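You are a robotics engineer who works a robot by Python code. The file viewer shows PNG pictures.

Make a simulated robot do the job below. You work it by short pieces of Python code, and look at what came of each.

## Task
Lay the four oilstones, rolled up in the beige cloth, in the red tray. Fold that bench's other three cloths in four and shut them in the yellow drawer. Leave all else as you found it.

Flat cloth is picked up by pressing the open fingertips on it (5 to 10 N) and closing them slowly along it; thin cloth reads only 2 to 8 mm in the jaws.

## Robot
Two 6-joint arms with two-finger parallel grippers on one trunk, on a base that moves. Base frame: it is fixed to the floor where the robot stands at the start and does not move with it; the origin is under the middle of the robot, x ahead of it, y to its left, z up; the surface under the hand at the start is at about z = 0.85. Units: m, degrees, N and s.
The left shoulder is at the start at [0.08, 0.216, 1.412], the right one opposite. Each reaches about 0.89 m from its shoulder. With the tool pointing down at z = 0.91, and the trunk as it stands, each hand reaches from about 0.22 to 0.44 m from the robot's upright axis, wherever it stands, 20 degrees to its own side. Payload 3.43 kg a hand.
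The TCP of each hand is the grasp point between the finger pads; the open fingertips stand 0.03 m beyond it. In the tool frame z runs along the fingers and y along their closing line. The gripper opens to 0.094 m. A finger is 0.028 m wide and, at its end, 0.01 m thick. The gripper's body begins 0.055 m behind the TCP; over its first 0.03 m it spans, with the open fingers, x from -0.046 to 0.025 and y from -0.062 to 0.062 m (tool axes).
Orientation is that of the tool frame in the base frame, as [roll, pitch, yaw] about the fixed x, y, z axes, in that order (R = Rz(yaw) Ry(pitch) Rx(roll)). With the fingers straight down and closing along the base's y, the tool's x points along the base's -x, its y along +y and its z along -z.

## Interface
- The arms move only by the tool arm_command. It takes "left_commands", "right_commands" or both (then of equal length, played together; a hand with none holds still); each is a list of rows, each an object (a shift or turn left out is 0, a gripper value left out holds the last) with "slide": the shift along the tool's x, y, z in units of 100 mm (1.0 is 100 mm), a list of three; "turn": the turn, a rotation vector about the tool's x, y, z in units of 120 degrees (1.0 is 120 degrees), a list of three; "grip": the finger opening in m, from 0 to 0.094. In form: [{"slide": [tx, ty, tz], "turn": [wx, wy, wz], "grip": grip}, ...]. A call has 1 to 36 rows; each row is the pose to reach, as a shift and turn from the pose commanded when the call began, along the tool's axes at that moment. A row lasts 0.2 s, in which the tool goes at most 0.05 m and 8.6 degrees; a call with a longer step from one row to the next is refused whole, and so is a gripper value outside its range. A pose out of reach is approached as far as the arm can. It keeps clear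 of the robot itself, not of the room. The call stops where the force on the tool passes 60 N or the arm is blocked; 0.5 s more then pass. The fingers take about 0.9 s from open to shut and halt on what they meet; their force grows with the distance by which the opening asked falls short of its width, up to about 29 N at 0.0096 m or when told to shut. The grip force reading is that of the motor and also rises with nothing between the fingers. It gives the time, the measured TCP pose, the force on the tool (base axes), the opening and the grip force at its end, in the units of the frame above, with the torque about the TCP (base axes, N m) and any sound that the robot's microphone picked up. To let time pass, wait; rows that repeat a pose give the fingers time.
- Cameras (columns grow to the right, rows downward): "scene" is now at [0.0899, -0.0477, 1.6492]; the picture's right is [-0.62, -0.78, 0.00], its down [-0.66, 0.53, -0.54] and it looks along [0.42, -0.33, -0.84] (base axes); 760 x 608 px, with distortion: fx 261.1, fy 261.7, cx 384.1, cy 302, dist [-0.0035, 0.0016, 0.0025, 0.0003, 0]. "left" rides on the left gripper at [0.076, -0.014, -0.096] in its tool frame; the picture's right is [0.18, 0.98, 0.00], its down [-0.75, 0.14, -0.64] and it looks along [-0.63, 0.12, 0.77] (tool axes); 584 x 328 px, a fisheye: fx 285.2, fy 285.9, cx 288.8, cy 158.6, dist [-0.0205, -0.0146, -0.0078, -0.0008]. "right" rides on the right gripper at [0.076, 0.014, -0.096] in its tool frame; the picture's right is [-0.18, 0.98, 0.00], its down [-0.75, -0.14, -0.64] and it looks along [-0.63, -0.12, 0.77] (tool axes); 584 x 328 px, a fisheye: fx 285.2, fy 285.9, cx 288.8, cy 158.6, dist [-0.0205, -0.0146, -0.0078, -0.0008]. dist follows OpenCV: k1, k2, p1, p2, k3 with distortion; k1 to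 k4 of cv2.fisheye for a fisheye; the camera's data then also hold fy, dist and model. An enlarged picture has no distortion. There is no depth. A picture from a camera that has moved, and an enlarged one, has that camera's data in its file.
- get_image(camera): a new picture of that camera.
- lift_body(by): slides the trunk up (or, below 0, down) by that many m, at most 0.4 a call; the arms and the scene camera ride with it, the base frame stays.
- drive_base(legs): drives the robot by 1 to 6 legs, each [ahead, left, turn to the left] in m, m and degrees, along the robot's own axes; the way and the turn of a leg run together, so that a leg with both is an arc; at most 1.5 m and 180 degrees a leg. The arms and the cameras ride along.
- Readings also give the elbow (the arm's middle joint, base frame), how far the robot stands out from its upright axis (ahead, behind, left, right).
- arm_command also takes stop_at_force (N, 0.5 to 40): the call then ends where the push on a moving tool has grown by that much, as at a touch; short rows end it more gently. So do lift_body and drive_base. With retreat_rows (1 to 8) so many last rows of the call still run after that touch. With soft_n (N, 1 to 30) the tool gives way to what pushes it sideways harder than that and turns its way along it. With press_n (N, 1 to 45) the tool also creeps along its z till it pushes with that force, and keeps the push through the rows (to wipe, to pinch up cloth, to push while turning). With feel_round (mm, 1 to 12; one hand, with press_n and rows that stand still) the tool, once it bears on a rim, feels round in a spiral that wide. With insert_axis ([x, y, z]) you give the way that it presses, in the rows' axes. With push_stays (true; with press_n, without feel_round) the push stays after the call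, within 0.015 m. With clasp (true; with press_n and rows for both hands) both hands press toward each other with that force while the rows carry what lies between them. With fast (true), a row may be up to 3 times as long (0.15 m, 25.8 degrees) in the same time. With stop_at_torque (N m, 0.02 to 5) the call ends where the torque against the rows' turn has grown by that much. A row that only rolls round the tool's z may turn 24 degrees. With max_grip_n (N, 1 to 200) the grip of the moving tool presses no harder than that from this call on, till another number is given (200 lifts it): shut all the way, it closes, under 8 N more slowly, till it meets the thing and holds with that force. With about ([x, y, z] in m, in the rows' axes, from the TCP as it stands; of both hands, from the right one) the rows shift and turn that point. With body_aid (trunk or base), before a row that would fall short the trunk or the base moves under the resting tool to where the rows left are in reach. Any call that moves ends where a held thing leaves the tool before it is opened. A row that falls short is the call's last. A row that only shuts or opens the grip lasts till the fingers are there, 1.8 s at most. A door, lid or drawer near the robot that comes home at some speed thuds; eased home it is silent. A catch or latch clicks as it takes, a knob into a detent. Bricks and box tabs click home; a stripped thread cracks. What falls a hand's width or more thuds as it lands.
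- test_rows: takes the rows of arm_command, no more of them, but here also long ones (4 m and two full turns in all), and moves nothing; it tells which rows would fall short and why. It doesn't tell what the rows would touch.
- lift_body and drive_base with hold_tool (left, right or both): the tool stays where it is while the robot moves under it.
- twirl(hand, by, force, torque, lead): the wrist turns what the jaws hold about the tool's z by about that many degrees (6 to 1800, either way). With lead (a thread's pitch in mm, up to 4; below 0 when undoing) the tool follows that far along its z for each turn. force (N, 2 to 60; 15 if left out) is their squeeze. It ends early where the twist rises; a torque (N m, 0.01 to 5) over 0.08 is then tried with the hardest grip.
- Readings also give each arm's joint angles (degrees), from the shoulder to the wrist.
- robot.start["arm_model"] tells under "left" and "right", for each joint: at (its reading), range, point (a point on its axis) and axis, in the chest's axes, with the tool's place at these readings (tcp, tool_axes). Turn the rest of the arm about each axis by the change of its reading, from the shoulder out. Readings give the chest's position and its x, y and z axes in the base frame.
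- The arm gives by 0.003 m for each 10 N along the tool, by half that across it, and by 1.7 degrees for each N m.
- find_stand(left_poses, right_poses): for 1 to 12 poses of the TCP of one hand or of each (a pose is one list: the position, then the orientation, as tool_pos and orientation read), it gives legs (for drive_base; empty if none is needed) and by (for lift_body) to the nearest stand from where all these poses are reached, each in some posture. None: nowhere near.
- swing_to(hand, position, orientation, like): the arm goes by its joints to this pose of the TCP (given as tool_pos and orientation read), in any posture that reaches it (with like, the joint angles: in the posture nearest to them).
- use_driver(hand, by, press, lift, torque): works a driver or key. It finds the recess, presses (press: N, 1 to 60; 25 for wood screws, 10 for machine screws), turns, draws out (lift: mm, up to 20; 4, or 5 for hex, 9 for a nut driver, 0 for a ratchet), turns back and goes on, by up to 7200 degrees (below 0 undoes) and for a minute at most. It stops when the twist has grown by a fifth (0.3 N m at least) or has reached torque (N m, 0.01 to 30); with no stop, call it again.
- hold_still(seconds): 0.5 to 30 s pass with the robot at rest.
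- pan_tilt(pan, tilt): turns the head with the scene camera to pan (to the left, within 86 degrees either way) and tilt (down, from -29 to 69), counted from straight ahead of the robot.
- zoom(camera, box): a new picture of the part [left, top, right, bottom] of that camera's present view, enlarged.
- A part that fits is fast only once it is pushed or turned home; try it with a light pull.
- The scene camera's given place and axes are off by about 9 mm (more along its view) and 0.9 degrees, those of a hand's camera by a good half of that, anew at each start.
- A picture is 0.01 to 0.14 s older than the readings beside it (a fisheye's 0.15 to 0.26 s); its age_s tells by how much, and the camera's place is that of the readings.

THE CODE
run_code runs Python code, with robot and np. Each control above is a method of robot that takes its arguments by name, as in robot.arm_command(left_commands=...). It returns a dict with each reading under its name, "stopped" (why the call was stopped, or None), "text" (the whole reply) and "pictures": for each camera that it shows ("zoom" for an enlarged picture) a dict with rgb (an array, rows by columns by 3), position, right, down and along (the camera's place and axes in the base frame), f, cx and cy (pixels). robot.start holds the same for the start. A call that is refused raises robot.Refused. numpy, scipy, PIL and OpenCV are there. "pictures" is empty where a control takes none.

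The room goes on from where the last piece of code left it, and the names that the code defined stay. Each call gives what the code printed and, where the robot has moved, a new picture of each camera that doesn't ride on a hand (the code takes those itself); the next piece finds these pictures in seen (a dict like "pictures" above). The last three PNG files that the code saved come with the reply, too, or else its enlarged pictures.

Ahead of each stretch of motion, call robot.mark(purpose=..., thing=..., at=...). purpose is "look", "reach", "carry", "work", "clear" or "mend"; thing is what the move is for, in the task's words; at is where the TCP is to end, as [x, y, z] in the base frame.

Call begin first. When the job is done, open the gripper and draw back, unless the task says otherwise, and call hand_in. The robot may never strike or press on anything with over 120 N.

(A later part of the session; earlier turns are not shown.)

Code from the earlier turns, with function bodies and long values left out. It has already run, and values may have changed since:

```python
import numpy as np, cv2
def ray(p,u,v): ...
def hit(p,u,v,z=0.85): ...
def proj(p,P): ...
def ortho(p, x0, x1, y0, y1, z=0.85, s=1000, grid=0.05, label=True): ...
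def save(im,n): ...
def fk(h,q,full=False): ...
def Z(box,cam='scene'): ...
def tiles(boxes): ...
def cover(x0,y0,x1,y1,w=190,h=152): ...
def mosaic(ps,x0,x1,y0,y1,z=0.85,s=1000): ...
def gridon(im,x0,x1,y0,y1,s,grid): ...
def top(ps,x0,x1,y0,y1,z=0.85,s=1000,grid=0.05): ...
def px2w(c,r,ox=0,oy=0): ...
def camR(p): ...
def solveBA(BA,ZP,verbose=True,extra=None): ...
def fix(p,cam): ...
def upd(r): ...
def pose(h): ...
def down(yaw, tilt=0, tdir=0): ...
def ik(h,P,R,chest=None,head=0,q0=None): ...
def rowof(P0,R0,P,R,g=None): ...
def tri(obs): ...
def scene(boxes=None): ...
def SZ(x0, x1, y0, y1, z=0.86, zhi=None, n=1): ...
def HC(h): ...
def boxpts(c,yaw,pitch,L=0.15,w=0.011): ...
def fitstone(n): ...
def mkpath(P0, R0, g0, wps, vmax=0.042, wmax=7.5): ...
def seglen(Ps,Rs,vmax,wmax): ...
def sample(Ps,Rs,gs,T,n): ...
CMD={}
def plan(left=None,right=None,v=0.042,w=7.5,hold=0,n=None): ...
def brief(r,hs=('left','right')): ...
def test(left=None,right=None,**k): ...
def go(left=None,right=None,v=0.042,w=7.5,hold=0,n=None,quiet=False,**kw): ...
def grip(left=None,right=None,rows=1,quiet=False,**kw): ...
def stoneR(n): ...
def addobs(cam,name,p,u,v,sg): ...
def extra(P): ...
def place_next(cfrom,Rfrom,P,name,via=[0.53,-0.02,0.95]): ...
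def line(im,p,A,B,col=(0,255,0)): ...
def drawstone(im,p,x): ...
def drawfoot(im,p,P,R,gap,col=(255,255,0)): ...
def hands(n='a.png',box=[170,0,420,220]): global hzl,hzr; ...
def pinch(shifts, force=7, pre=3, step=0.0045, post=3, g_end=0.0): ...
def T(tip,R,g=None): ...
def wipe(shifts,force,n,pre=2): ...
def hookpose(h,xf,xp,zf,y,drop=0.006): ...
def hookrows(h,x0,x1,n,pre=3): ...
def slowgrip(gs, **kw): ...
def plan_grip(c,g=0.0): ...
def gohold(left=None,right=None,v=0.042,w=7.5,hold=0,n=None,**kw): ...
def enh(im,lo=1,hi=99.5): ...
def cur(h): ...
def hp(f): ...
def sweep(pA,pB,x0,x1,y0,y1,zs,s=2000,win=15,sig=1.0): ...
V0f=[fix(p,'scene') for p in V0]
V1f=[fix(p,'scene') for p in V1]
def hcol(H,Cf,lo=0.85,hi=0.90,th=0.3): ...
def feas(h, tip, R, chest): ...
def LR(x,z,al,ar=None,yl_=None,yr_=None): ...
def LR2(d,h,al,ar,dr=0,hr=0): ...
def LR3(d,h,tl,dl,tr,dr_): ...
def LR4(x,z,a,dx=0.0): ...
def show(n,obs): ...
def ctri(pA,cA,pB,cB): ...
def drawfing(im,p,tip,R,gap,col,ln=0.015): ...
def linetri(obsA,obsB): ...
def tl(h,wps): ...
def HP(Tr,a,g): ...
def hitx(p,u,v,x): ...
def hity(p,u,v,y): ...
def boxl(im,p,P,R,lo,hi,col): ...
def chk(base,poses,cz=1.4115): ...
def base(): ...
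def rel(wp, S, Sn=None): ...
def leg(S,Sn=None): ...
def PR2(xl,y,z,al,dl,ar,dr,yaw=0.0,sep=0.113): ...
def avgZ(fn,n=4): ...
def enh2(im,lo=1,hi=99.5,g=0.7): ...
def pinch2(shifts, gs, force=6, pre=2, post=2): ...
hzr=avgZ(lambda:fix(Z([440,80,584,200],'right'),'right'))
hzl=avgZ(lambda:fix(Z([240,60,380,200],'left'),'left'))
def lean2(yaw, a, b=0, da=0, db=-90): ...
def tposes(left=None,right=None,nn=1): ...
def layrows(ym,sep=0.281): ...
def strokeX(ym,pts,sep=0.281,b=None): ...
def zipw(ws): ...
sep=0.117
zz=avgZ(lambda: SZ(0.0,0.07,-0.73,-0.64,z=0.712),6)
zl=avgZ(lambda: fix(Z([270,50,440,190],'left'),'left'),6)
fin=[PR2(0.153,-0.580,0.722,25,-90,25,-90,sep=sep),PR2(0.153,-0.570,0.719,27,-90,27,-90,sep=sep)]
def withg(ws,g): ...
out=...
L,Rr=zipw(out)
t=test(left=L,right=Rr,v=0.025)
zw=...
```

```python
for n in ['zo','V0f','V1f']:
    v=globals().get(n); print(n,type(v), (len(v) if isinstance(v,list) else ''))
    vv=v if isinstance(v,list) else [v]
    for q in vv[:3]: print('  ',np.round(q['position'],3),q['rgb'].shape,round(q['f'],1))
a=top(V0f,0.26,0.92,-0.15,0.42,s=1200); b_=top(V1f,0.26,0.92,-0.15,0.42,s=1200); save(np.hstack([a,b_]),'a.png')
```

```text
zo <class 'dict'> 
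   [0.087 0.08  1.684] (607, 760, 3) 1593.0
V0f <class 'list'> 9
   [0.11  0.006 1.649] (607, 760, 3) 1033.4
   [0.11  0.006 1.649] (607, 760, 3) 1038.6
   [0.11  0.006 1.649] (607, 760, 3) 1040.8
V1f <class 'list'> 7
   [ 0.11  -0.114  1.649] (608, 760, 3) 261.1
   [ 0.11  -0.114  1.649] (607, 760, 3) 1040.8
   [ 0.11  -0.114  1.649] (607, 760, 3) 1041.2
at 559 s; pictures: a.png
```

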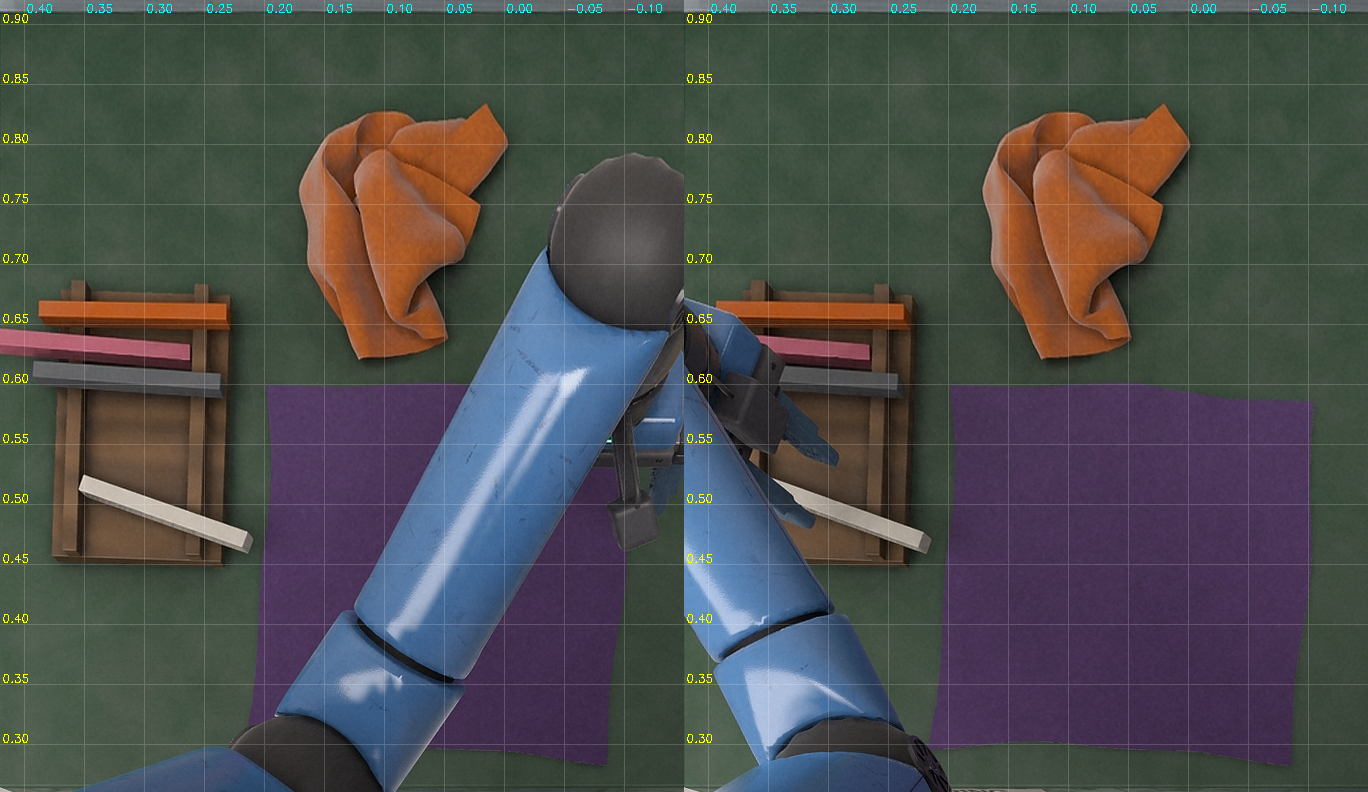

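```python
S2=(0.001,-0.116,-54.9); S3=(0.0,-0.05,0.0)
hvL=T((0.447,0.195,0.905),down(88),0.03); hvR=T((0.432,-0.096,0.905),down(267),0.03)
pL=rel(hvL,S3); pR=rel(hvR,S3); print(pL[0],pR[0])
Lw=[T((0.19,-0.485,0.895),down(4,14,-85),0.03),T((0.32,-0.42,0.915),down(18,7,-70),0.03),pL]
Rw=[T((0.06,-0.495,0.885),down(184,14,-70),0.03),T((0.13,-0.495,0.905),down(198,7,-50),0.03),pR]
t=test(left=Lw,right=Rw); print(leg(S3))
if 'short' not in t['text']:
    robot.mark(purpose='reach',thing='purple cloth',at=[0.447,0.195,0.935])
    r=go(left=Lw,right=Rw)
    r=upd(robot.drive_base(legs=[leg(S3)])); CMD.clear(); brief(r); print(base())
    z=SZ(0.26,0.64,-0.14,0.25); save(top(z,0.24,0.66,-0.15,0.27,z=0.851,s=2200),'b.png')
    hl=HC('left'); hr=HC('right'); save(np.hstack([top(hl,0.24,0.66,-0.15,0.27,z=0.851,s=1500),top(hr,0.24,0.66,-0.15,0.27,z=0.851,s=1500)]),'a.png')
```

```text
[ 0.4586 -0.3413  0.935 ] [ 0.2119 -0.4964  0.935 ]
11 rows: every row is in reach
[-0.032874198857869553, 0.06080548593859847, 54.9]
t=561.4 stopped=None
 left [ 0.4588 -0.3407  0.9343] [-179.8    0.2   33.3] F=[-0.7  1.5  0.9] gap=0.0312 gf=0.0
 right [ 0.2118 -0.4964  0.9352] [-180.    -0.2 -148.1] F=[ 1.4 -0.5  0.2] gap=0.0308 gf=0.0
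 left joints allow a turn about the tool's z of: [70.0, -260.0]
 right joints allow a turn about the tool's z of: [230.0, -110.0]
t=564.4 stopped=None
 left [0.4456 0.1993 0.934 ] [-179.8    0.2   88.7] F=[-1.2  0.7  0.1] gap=0.0312 gf=0.0
 right [ 0.4334 -0.092   0.9347] [-180.    -0.2  -92.7] F=[ 1.4  1.7 -1. ] gap=0.0308 gf=0.1
(0.0016, -0.0504, 0.3)
at 564 s; pictures: scene, b.png, a.png
```

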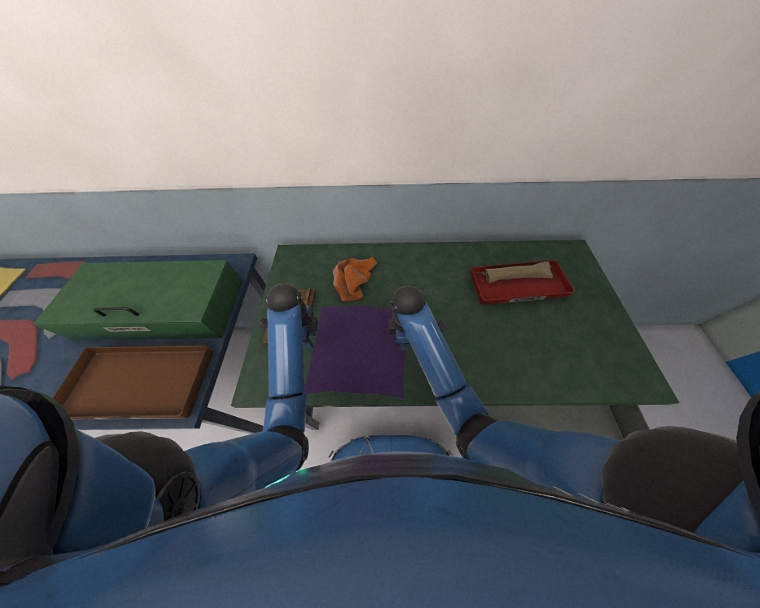

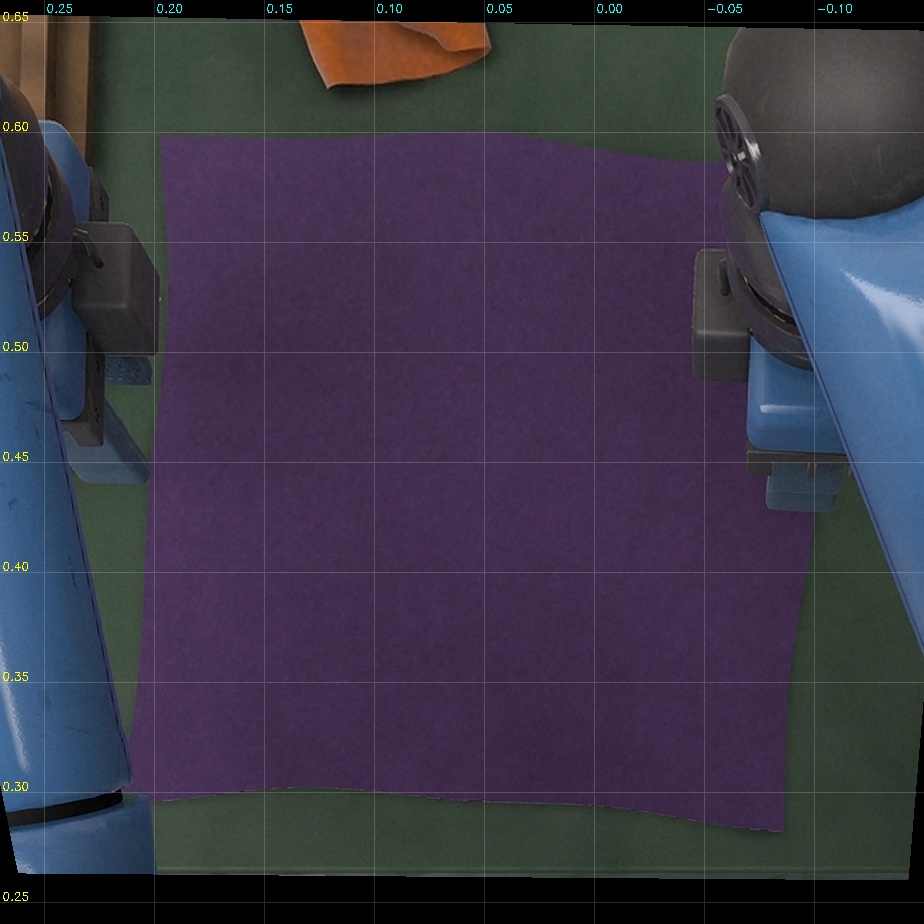

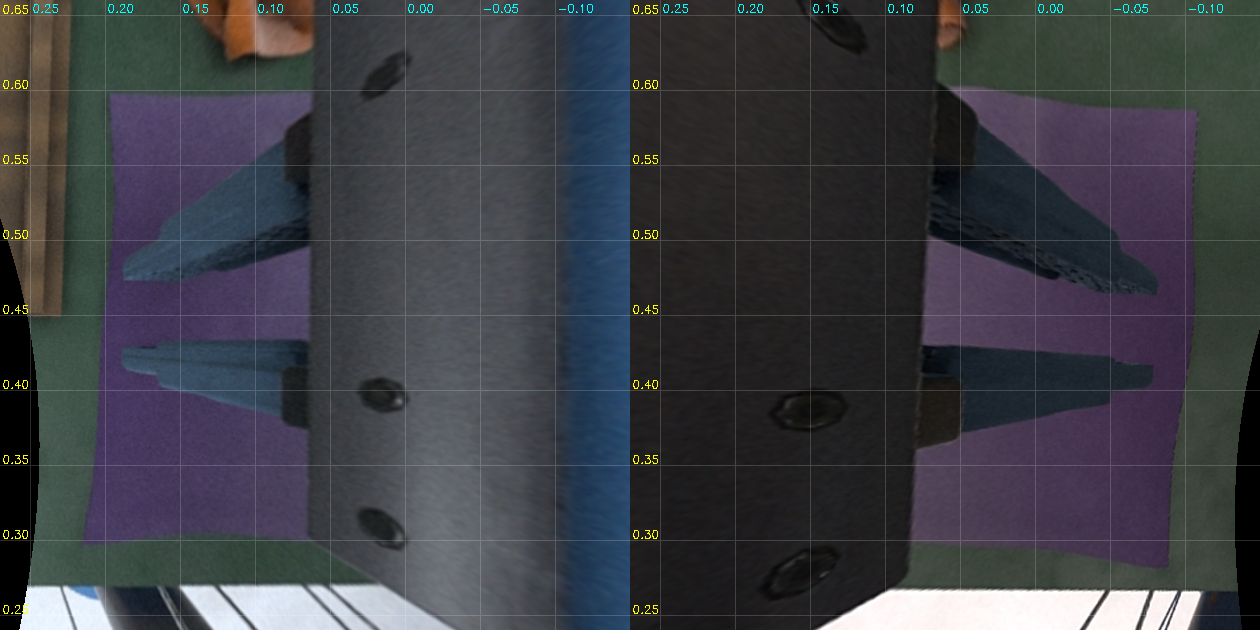

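```python
r=go(left=[T((0.449,0.1955,0.8545),down(92.6),0.03)],right=[T((0.4355,-0.097,0.8545),down(266),0.03)],v=0.025)
robot.mark(purpose='work',thing='purple cloth, pinch at the fold line',at=[0.449,0.197,0.882])
r=pinch({'left':(0,0.002,0),'right':(0,-0.002,0)},force=6,pre=2,step=0.005,post=1)
hands('a.png')
```

```text
t=565.5 stopped=None
 left [0.4489 0.1964 0.8844] [-179.9    0.2   92.6] F=[0.6 1.8 0.1] gap=0.0312 gf=0.1
 right [ 0.4353 -0.0968  0.8849] [179.8  -0.3 -94. ] F=[ 2.6  2.2 -0.2] gap=0.0308 gf=0.1
 left joints allow a turn about the tool's z of: [80.0, -260.0]
 right joints allow a turn about the tool's z of: [230.0, -110.0]
t=578.7 stopped=None
 left [0.4485 0.1968 0.8814] [179.8   0.1  92.6] F=[-0.6 -0.9  6.7] gap=0.0023 gf=28.8
 right [ 0.4351 -0.0975  0.8815] [-179.7    0.2  -94.1] F=[1.5 3.9 6.7] gap=0.0023 gf=29.0
 left joints allow a turn about the tool's z of: [80.0, -260.0]
 right joints allow a turn about the tool's z of: [230.0, -110.0]
at 579 s; pictures: scene, a.png
```

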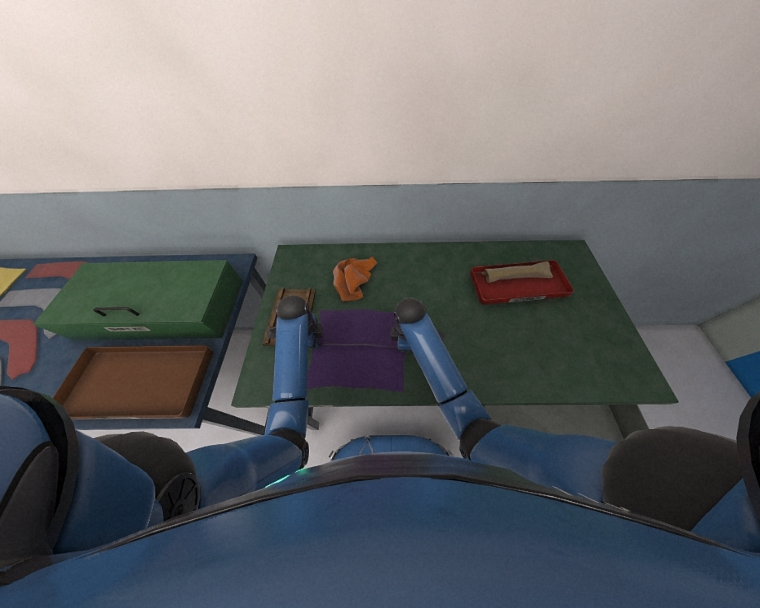

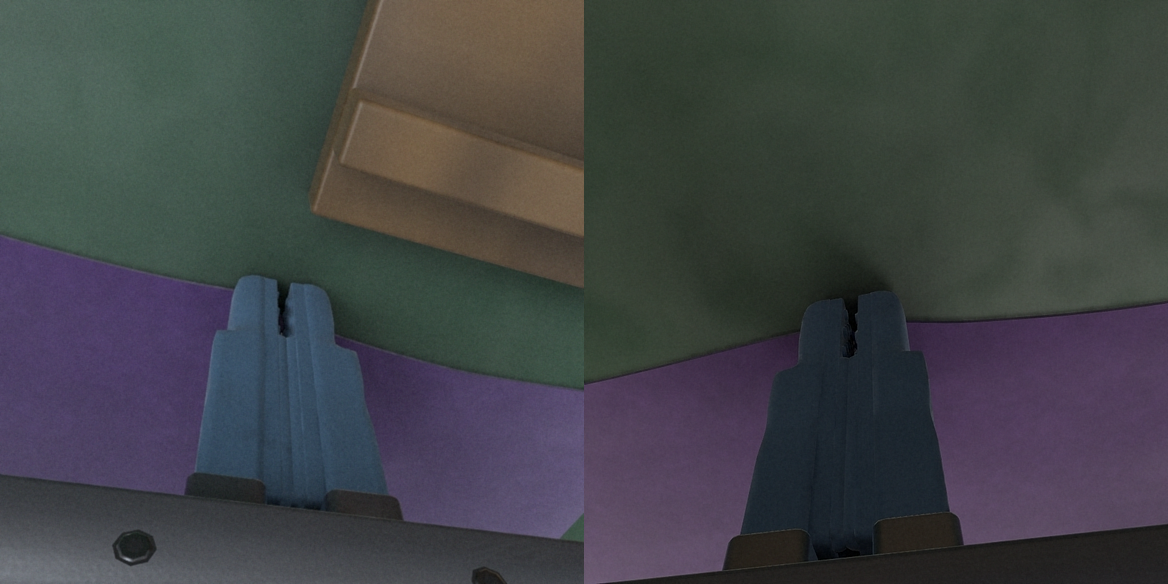

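```python
def pairY(cx,cy,z,a,rot=0.0,sep=0.291,b=0):
    # hands in line across heading rot, cameras outward, fingers leaning by a toward rot
    n=np.array([-np.sin(np.radians(rot)),np.cos(np.radians(rot)),0])*sep/2; c=np.array([cx,cy,z])
    return T(c+n,lean2(90+rot,a,0,rot),0),T(c-n,lean2(270+rot,a,b,rot,rot-90),0)
up=[pairY(0.443,0.0495,0.875,3,-2.6,0.2925),pairY(0.452,0.05,0.94,16,-1),pairY(0.475,0.055,1.018,30,4)]
L,Rr=zipw(up); t=test(left=L,right=Rr,v=0.03)
if 'short' not in t['text']:
    robot.mark(purpose='work',thing='purple cloth, first fold',at=[0.45,0.2,1.044])
    r=gohold(left=L,right=Rr,v=0.03)
    hands('a.png',[150,0,440,220]); save(np.hstack([enh2(hzl['rgb']),enh2(hzr['rgb'])]),'a.png')
    z=SZ(0.35,0.6,-0.14,0.25,zhi=1.03); save(z['rgb'],'b.png')
```

```text
7 rows: every row is in reach
t=580.7 stopped=None
 left [0.4512 0.1998 1.0441] [150.3  -0.3  93.9] F=[-1.4  3.6  0.7] gap=0.0023 gf=28.5
 right [ 0.4717 -0.0917  1.0437] [-150.4   -0.1  -86. ] F=[ 0.1  1.7 -0.6] gap=0.0023 gf=28.3
 left joints allow a turn about the tool's z of: [80.0, -260.0]
 right joints allow a turn about the tool's z of: [240.0, -100.0]
at 582 s; pictures: scene, a.png, b.png
```

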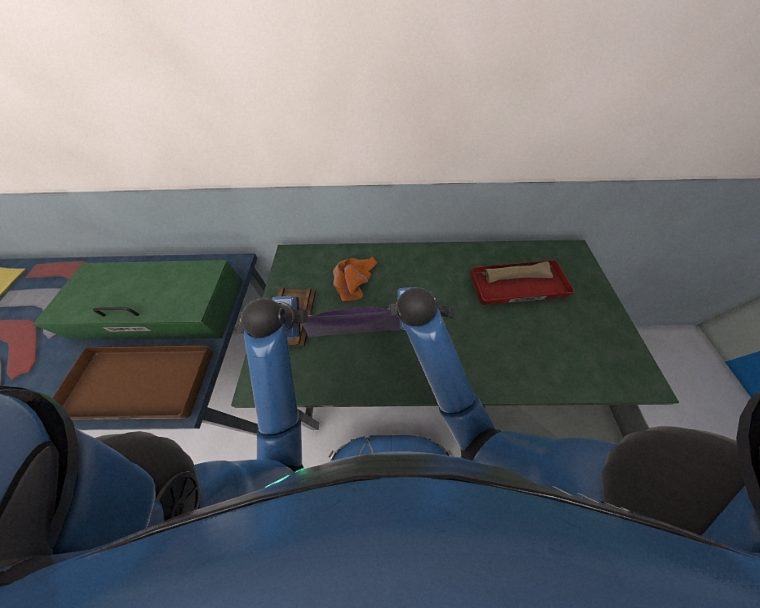

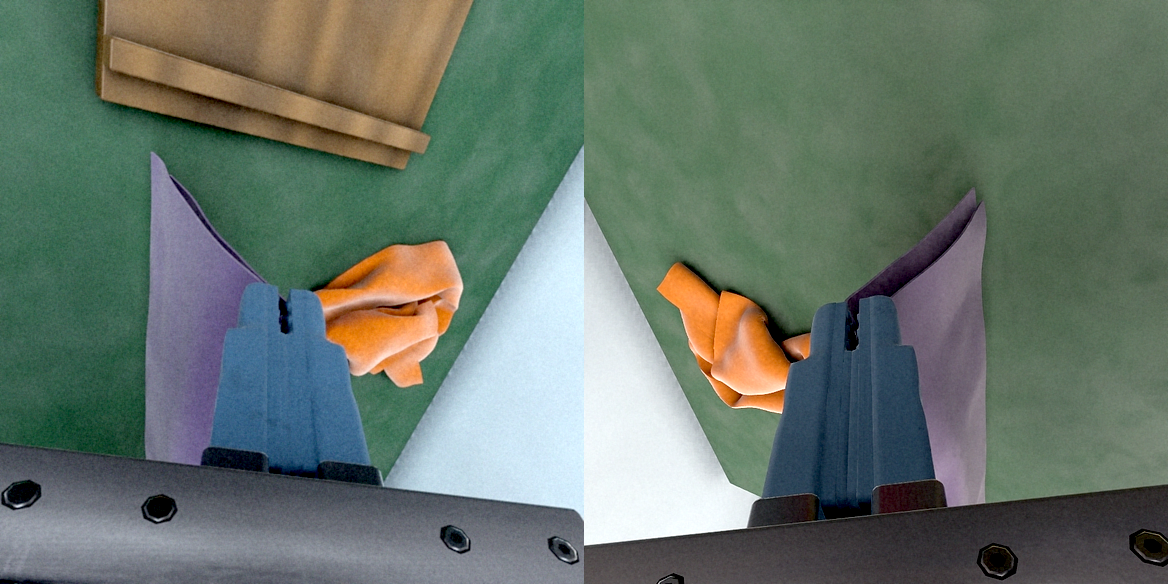

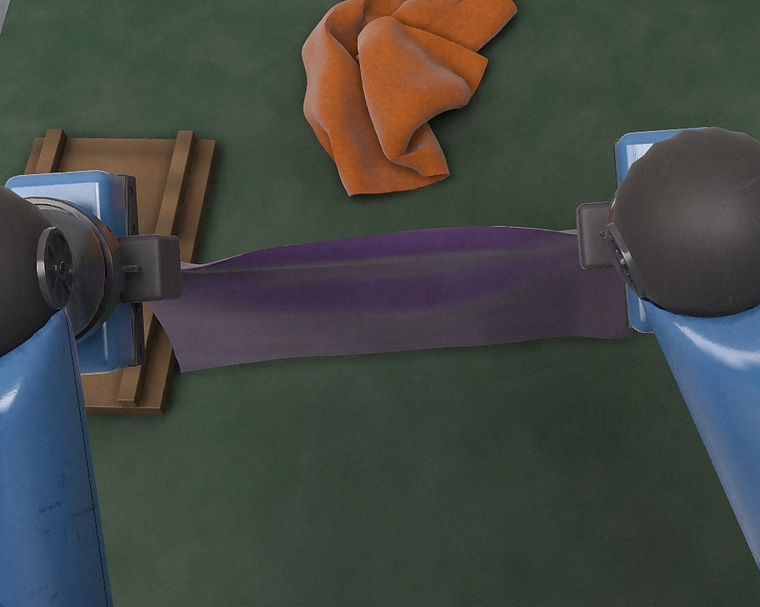

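```python
O={}
O['s3']=avgZ(lambda: SZ(0.60,0.85,-0.02,0.19,zhi=0.9),4)
O['l3']=avgZ(lambda: fix(Z([285,30,415,150],'left'),'left'),4)
O['r3']=avgZ(lambda: fix(Z([170,45,290,160],'right'),'right'),4)
robot.mark(purpose='carry',thing='purple cloth to the bench above the drawer',at=[0.50,-0.265,1.035])
r=upd(robot.drive_base(legs=[leg(S2)])); CMD.clear(); brief(r); print(base())
mv=[pairY(0.43,-0.43,1.018,30,-27,b=4),pairY(0.505,-0.412,1.014,30,-4,b=8),pairY(0.515,-0.41,1.008,30,0,b=8)]
L,Rr=zipw(mv); t=test(left=L,right=Rr,v=0.035,w=6)
```

```text
t=585.2 stopped=None
 left [ 0.463  -0.3418  1.0433] [150.3  -0.2  39. ] F=[ 0.6  1.2 -0.5] gap=0.0023 gf=29.7
 right [ 0.2361 -0.526   1.0434] [-150.4   -0.1 -140.9] F=[ 2.   0.7 -0.6] gap=0.0023 gf=29.4
(0.0022, -0.117, -54.6)
10 rows: every row is in reach
at 586 s; pictures: scene, 1260_zoom.png, 1261_zoom.png, 1262_zoom.png
```

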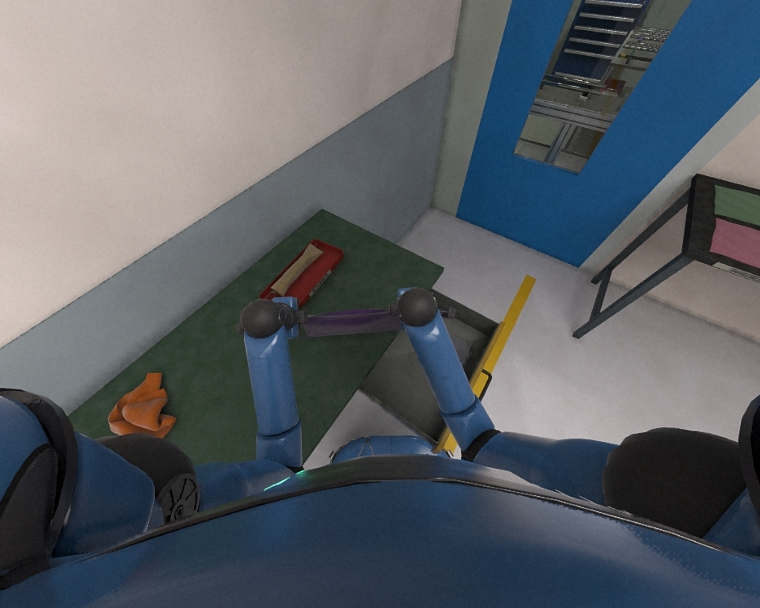

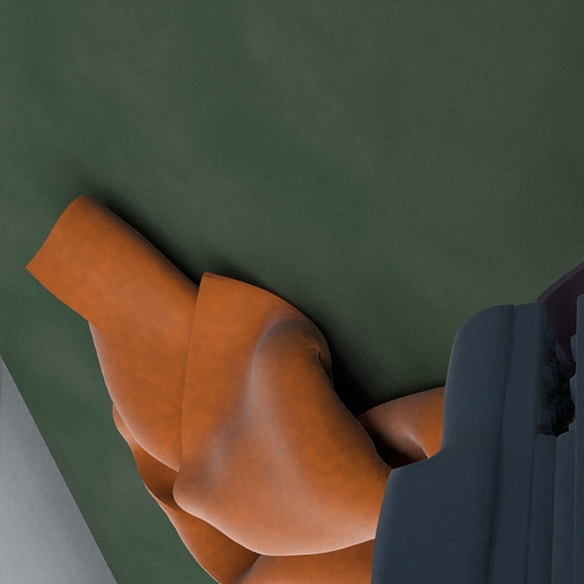

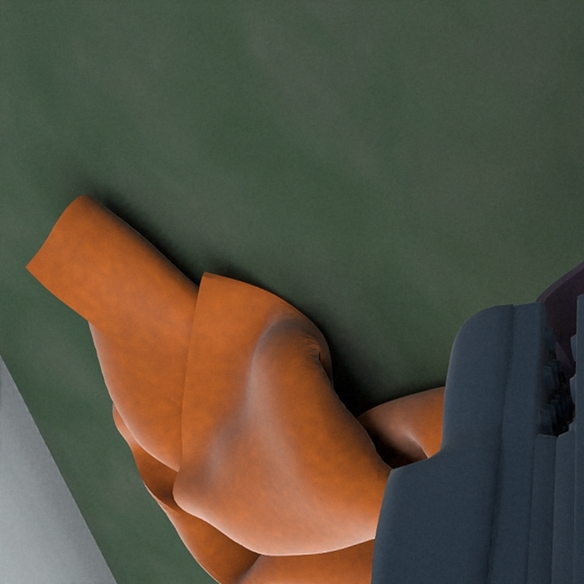

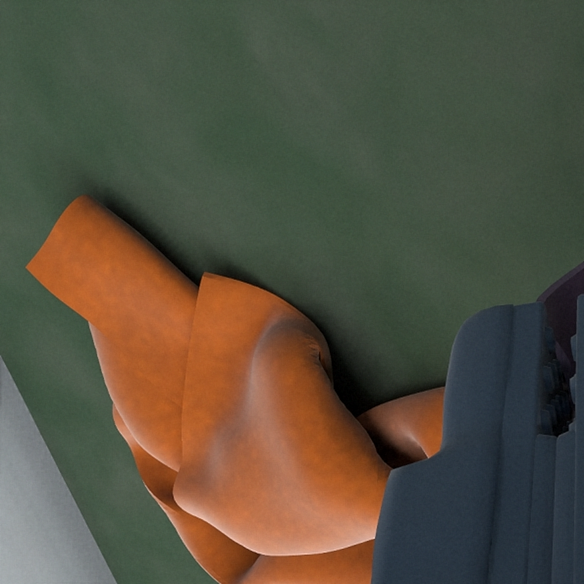

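```python
r=gohold(left=L,right=Rr,v=0.035,w=6)
st=[pairY(x,-0.41,z,a,0,b=b_) for x,z,a,b_ in [(0.487,0.991,29,8),(0.452,0.971,29,7),(0.393,0.915,31,4),(0.350,0.870,36,1),(0.335,0.861,40,0)]]
L,Rr=zipw(st); t=test(left=L,right=Rr,v=0.024)
if 'short' not in t['text']:
    robot.mark(purpose='work',thing='purple cloth, first fold',at=[0.316,-0.265,0.884])
    r=gohold(left=L,right=Rr,v=0.024)
    z=SZ(0.26,0.56,-0.60,-0.22,zhi=0.9); save(enh2(z['rgb']),'b.png')
    hands('a.png',[150,0,440,220]); save(np.hstack([enh2(hzl['rgb']),enh2(hzr['rgb'])]),'a.png')
```

```text
t=588.2 stopped=None
 left [ 0.4999 -0.2647  1.0338] [150.    0.1  89.9] F=[1.8 2.9 2. ] gap=0.0023 gf=28.9
 right [ 0.4995 -0.5511  1.0336] [-149.7   -7.2  -94.2] F=[ 0.2  2.5 -0.6] gap=0.0023 gf=28.7
 left joints allow a turn about the tool's z of: [120.0, -220.0]
 right joints allow a turn about the tool's z of: [280.0, -60.0]
12 rows: every row is in reach
t=591.5 stopped=None
 left [ 0.3156 -0.2646  0.8844] [140.1  -0.1  90.2] F=[0.8 1.3 1.5] gap=0.0023 gf=29.2
 right [ 0.315  -0.5556  0.8839] [-139.9   -0.1  -89.9] F=[-0.4  1.4  0.1] gap=0.0023 gf=29.1
 left joints allow a turn about the tool's z of: [170.0, -160.0]
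 right joints allow a turn about the tool's z of: [300.0, -30.0]
at 591 s; pictures: scene, b.png, a.png
```

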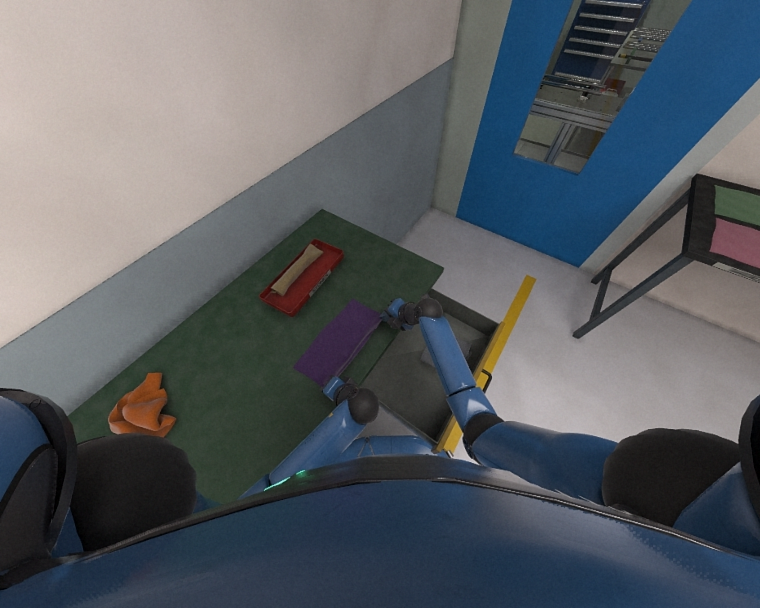

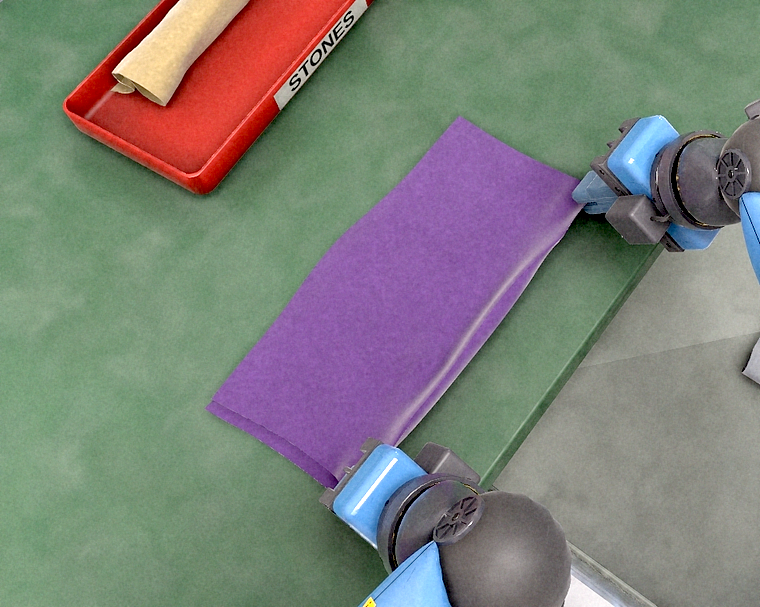

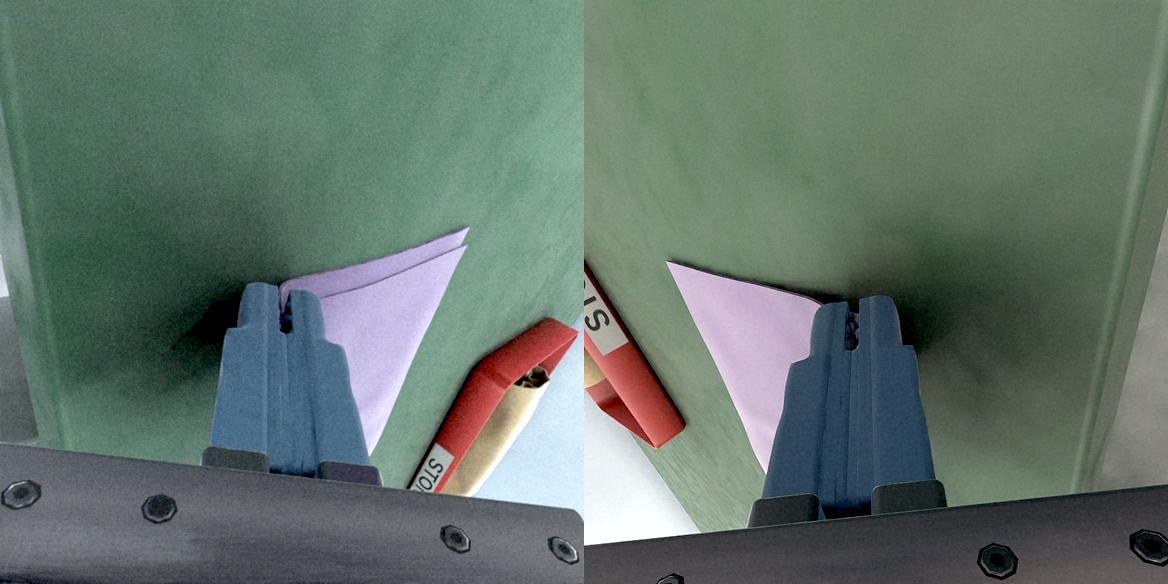

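```python
robot.mark(purpose='clear',thing='purple cloth',at=[0.30,-0.27,0.93])
L,Rr=zipw(withg([pairY(0.333,-0.41,0.863,40)],0.014))
r=go(left=L,right=Rr,n=2,hold=1)
Lw=[T((0.310,-0.263,0.872),lean2(90,38),0.016),T((0.313,-0.272,0.905),lean2(80,25),0.03)]
Rw=[T((0.310,-0.557,0.872),lean2(270,38,0),0.016),T((0.303,-0.545,0.905),lean2(260,25,2),0.03)]
r=go(left=Lw,right=Rw,v=0.025)
z=avgZ(lambda: SZ(0.28,0.52,-0.60,-0.22),3); z['rgb']=enh2(z['rgb']); save(z['rgb'],'b.png'); save(top(z,0.26,0.54,-0.60,-0.22,z=0.853,s=2500),'c.png')
hands('a.png',[200,0,440,200]); hzr=fix(Z([130,10,370,210],'right'),'right'); save(np.hstack([enh2(hzl['rgb']),enh2(hzr['rgb'])]),'a.png')
```

```text
t=592.3 stopped=None
 left [ 0.3137 -0.2644  0.8865] [140.1  -0.1  90.2] F=[1.2 2.2 2.6] gap=0.0144 gf=0.0
 right [ 0.3139 -0.5553  0.886 ] [-139.9   -0.1  -89.9] F=[-1.1  3.2 -0.8] gap=0.0144 gf=0.0
 left joints allow a turn about the tool's z of: [170.0, -160.0]
 right joints allow a turn about the tool's z of: [300.0, -30.0]
t=593.8 stopped=None
 left [ 0.3001 -0.2722  0.9331] [155.5  -4.   80.7] F=[0.7 2.  0.4] gap=0.0285 gf=0.0
 right [ 0.2898 -0.5441  0.9319] [-154.9    2.1  -99.9] F=[ 0.9  1.1 -0.2] gap=0.0281 gf=0.0
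 left joints allow a turn about the tool's z of: [150.0, -180.0]
 right joints allow a turn about the tool's z of: [280.0, -60.0]
at 594 s; pictures: scene, b.png, c.png, a.png
```

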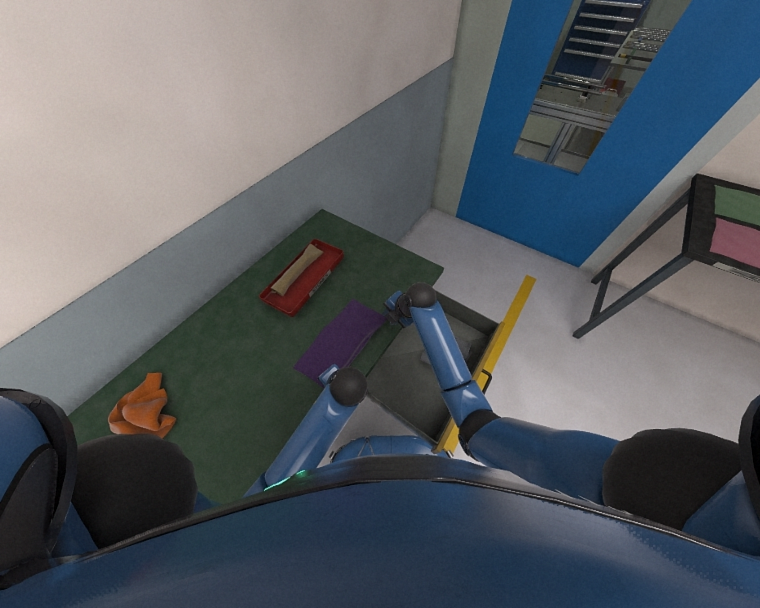

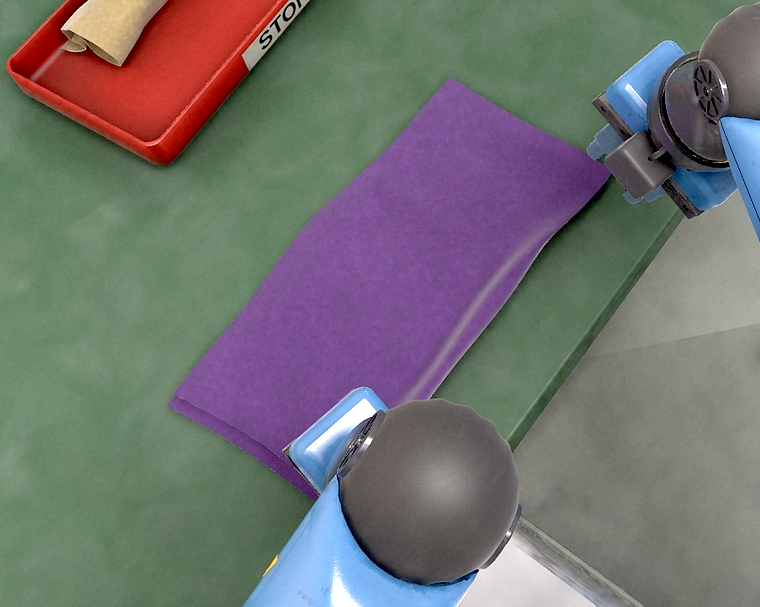

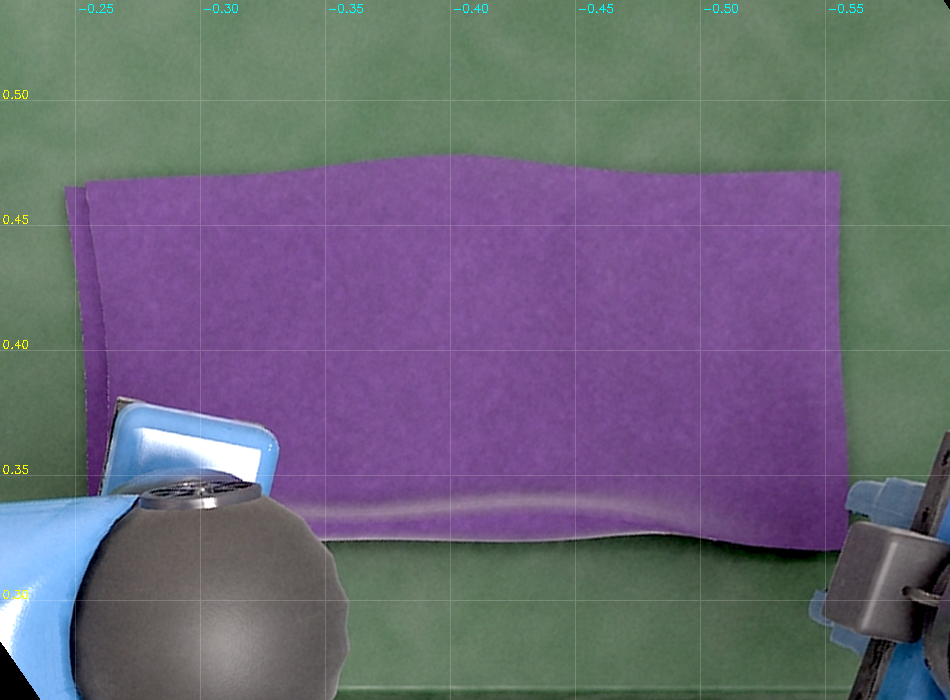

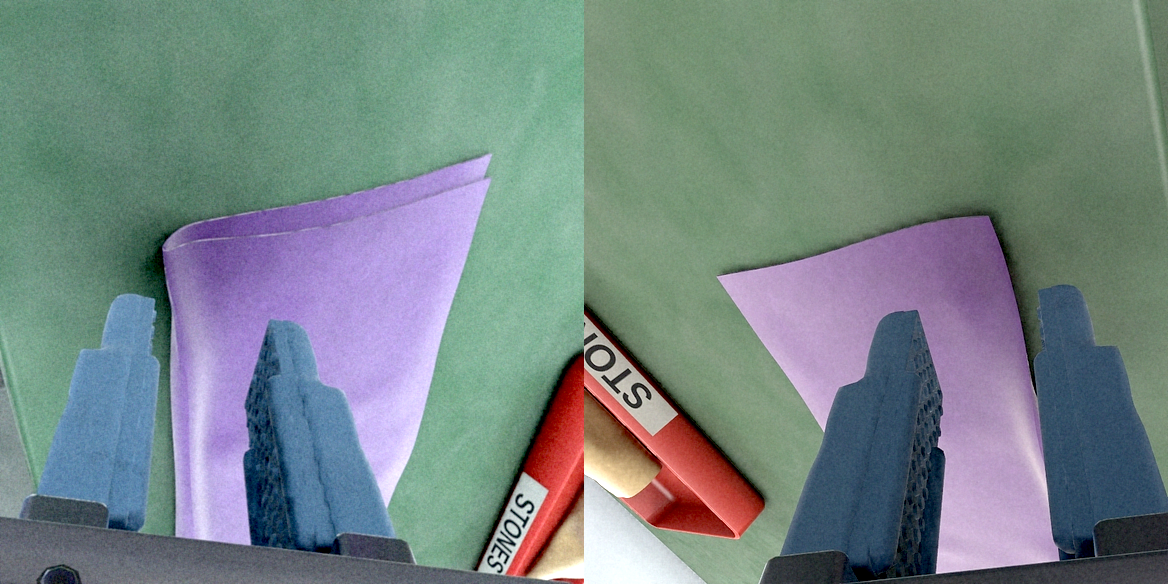

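```python
Lw=[T((0.385,-0.34,0.912),lean2(42,10),0.045),T((0.444,-0.403,0.885),down(7),0.054),T((0.449,-0.408,0.8565),down(4),0.054)]
Rw=[T((0.316,-0.475,0.912),lean2(222,10),0.045),T((0.334,-0.421,0.885),down(187),0.054),T((0.337,-0.416,0.8565),down(184),0.054)]
t=test(left=Lw,right=Rw)
if 'short' not in t['text']:
    robot.mark(purpose='reach',thing='purple cloth, middle of the folded strip',at=[0.449,-0.408,0.8865])
    r=go(left=Lw,right=Rw)
    hands('a.png',[170,20,420,180]); save(np.hstack([enh2(hzl['rgb']),enh2(hzr['rgb'])]),'a.png')
```

```text
13 rows: every row is in reach
t=596.9 stopped=None
 left [ 0.4487 -0.4082  0.8867] [-180.     0.1    4.3] F=[ 0.3  2.9 -1.6] gap=0.0536 gf=0.2
 right [ 0.3372 -0.4163  0.8864] [-179.8   -0.1 -176. ] F=[2.9 0.1 0.7] gap=0.0532 gf=0.1
 left joints allow a turn about the tool's z of: [50.0, -150.0]
 right joints allow a turn about the tool's z of: [150.0, -150.0]
at 597 s; pictures: scene, a.png
```

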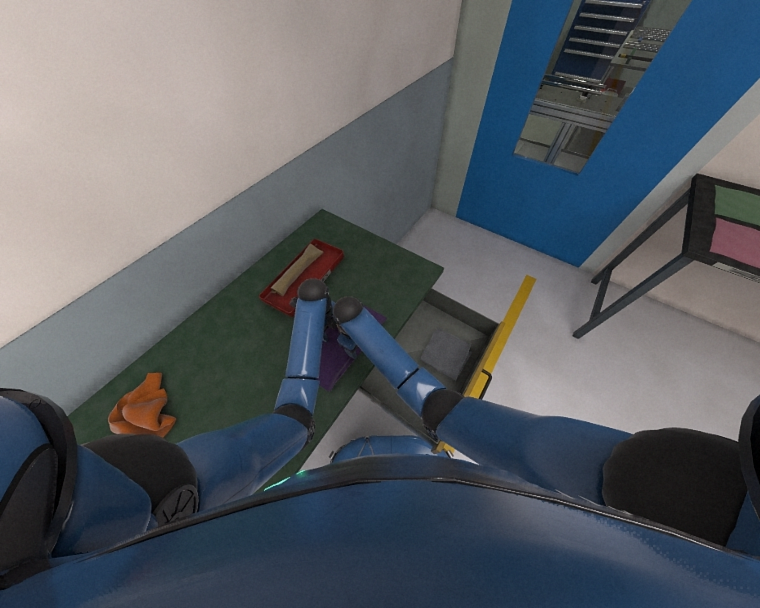

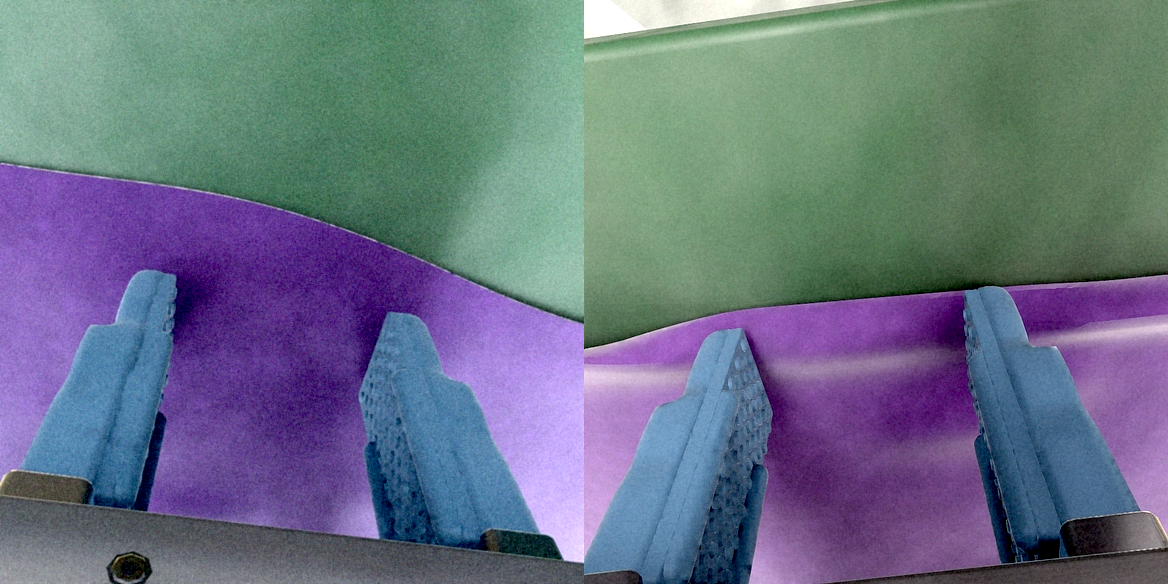

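```python
robot.mark(purpose='work',thing='purple cloth, pinch both layers',at=[0.45,-0.408,0.8825])
r=pinch({'left':(0.003,0,0),'right':(-0.001,0,0)},force=7,pre=2,step=0.006,post=0,g_end=0.018)
hands('a.png',[220,20,370,160])
save(np.hstack([enh2(hzl['rgb']),enh2(hzr['rgb'])]),'a.png')
```

```text
t=621.5 stopped=None
 left [ 0.4504 -0.4076  0.8822] [179.7   0.    3.8] F=[-0.6 -0.1  5.5] gap=0.0179 gf=0.1
 right [ 0.337  -0.4158  0.8819] [-179.9    0.2 -176. ] F=[ 1.4 -0.2  7.8] gap=0.0167 gf=2.4
 left joints allow a turn about the tool's z of: [50.0, -290.0]
 right joints allow a turn about the tool's z of: [190.0, -150.0]
at 622 s; pictures: scene, a.png
```

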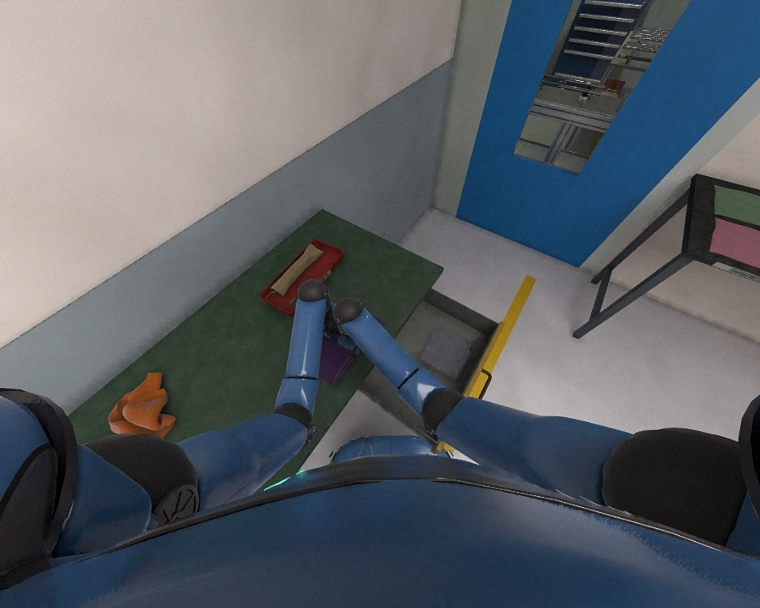

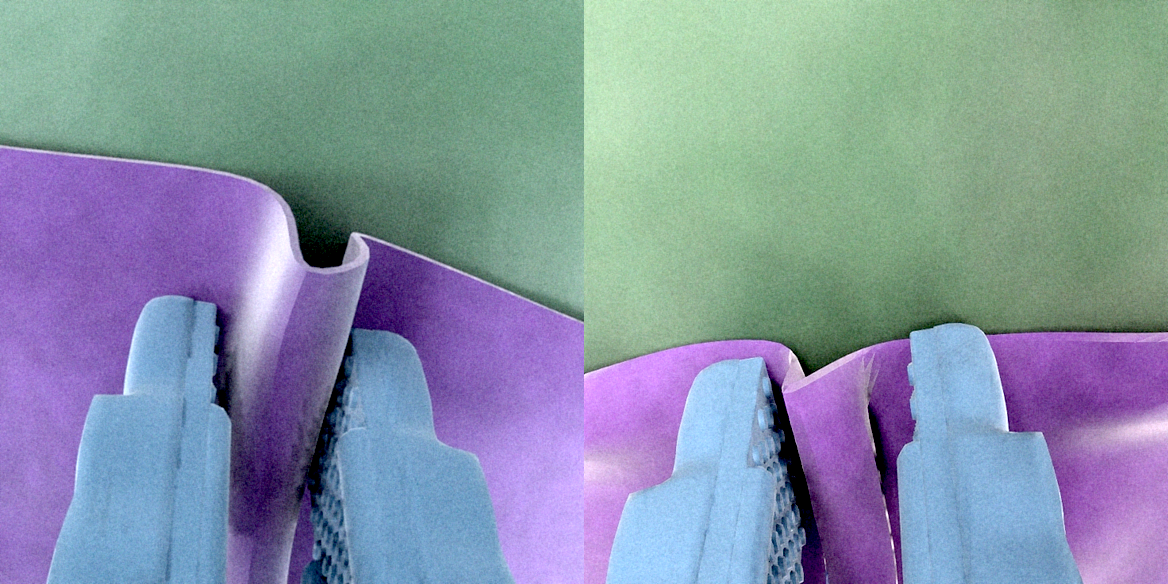

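```python
zt=avgZ(lambda: fix(Z([270,50,330,110],'left'),'left'),6); save(enh2(zt['rgb'],g=0.5),'b.png')
r=pinch({'left':(0.001,0,0),'right':(-0.001,0,0)},force=6,pre=0,step=0.009,post=1)
hands('a.png',[220,20,370,160])
save(np.hstack([enh2(hzl['rgb']),enh2(hzr['rgb'])]),'a.png')
```

```text
t=622.9 stopped=None
 left [ 0.4509 -0.4081  0.8822] [179.9   0.1   4.1] F=[-2.3 -0.3  4.9] gap=0.0106 gf=26.4
 right [ 0.3367 -0.4161  0.8822] [-179.9    0.3 -176. ] F=[5.2 1.2 3.3] gap=0.0091 gf=27.7
 left joints allow a turn about the tool's z of: [50.0, -290.0]
 right joints allow a turn about the tool's z of: [190.0, -150.0]
at 623 s; pictures: scene, b.png, a.png
```

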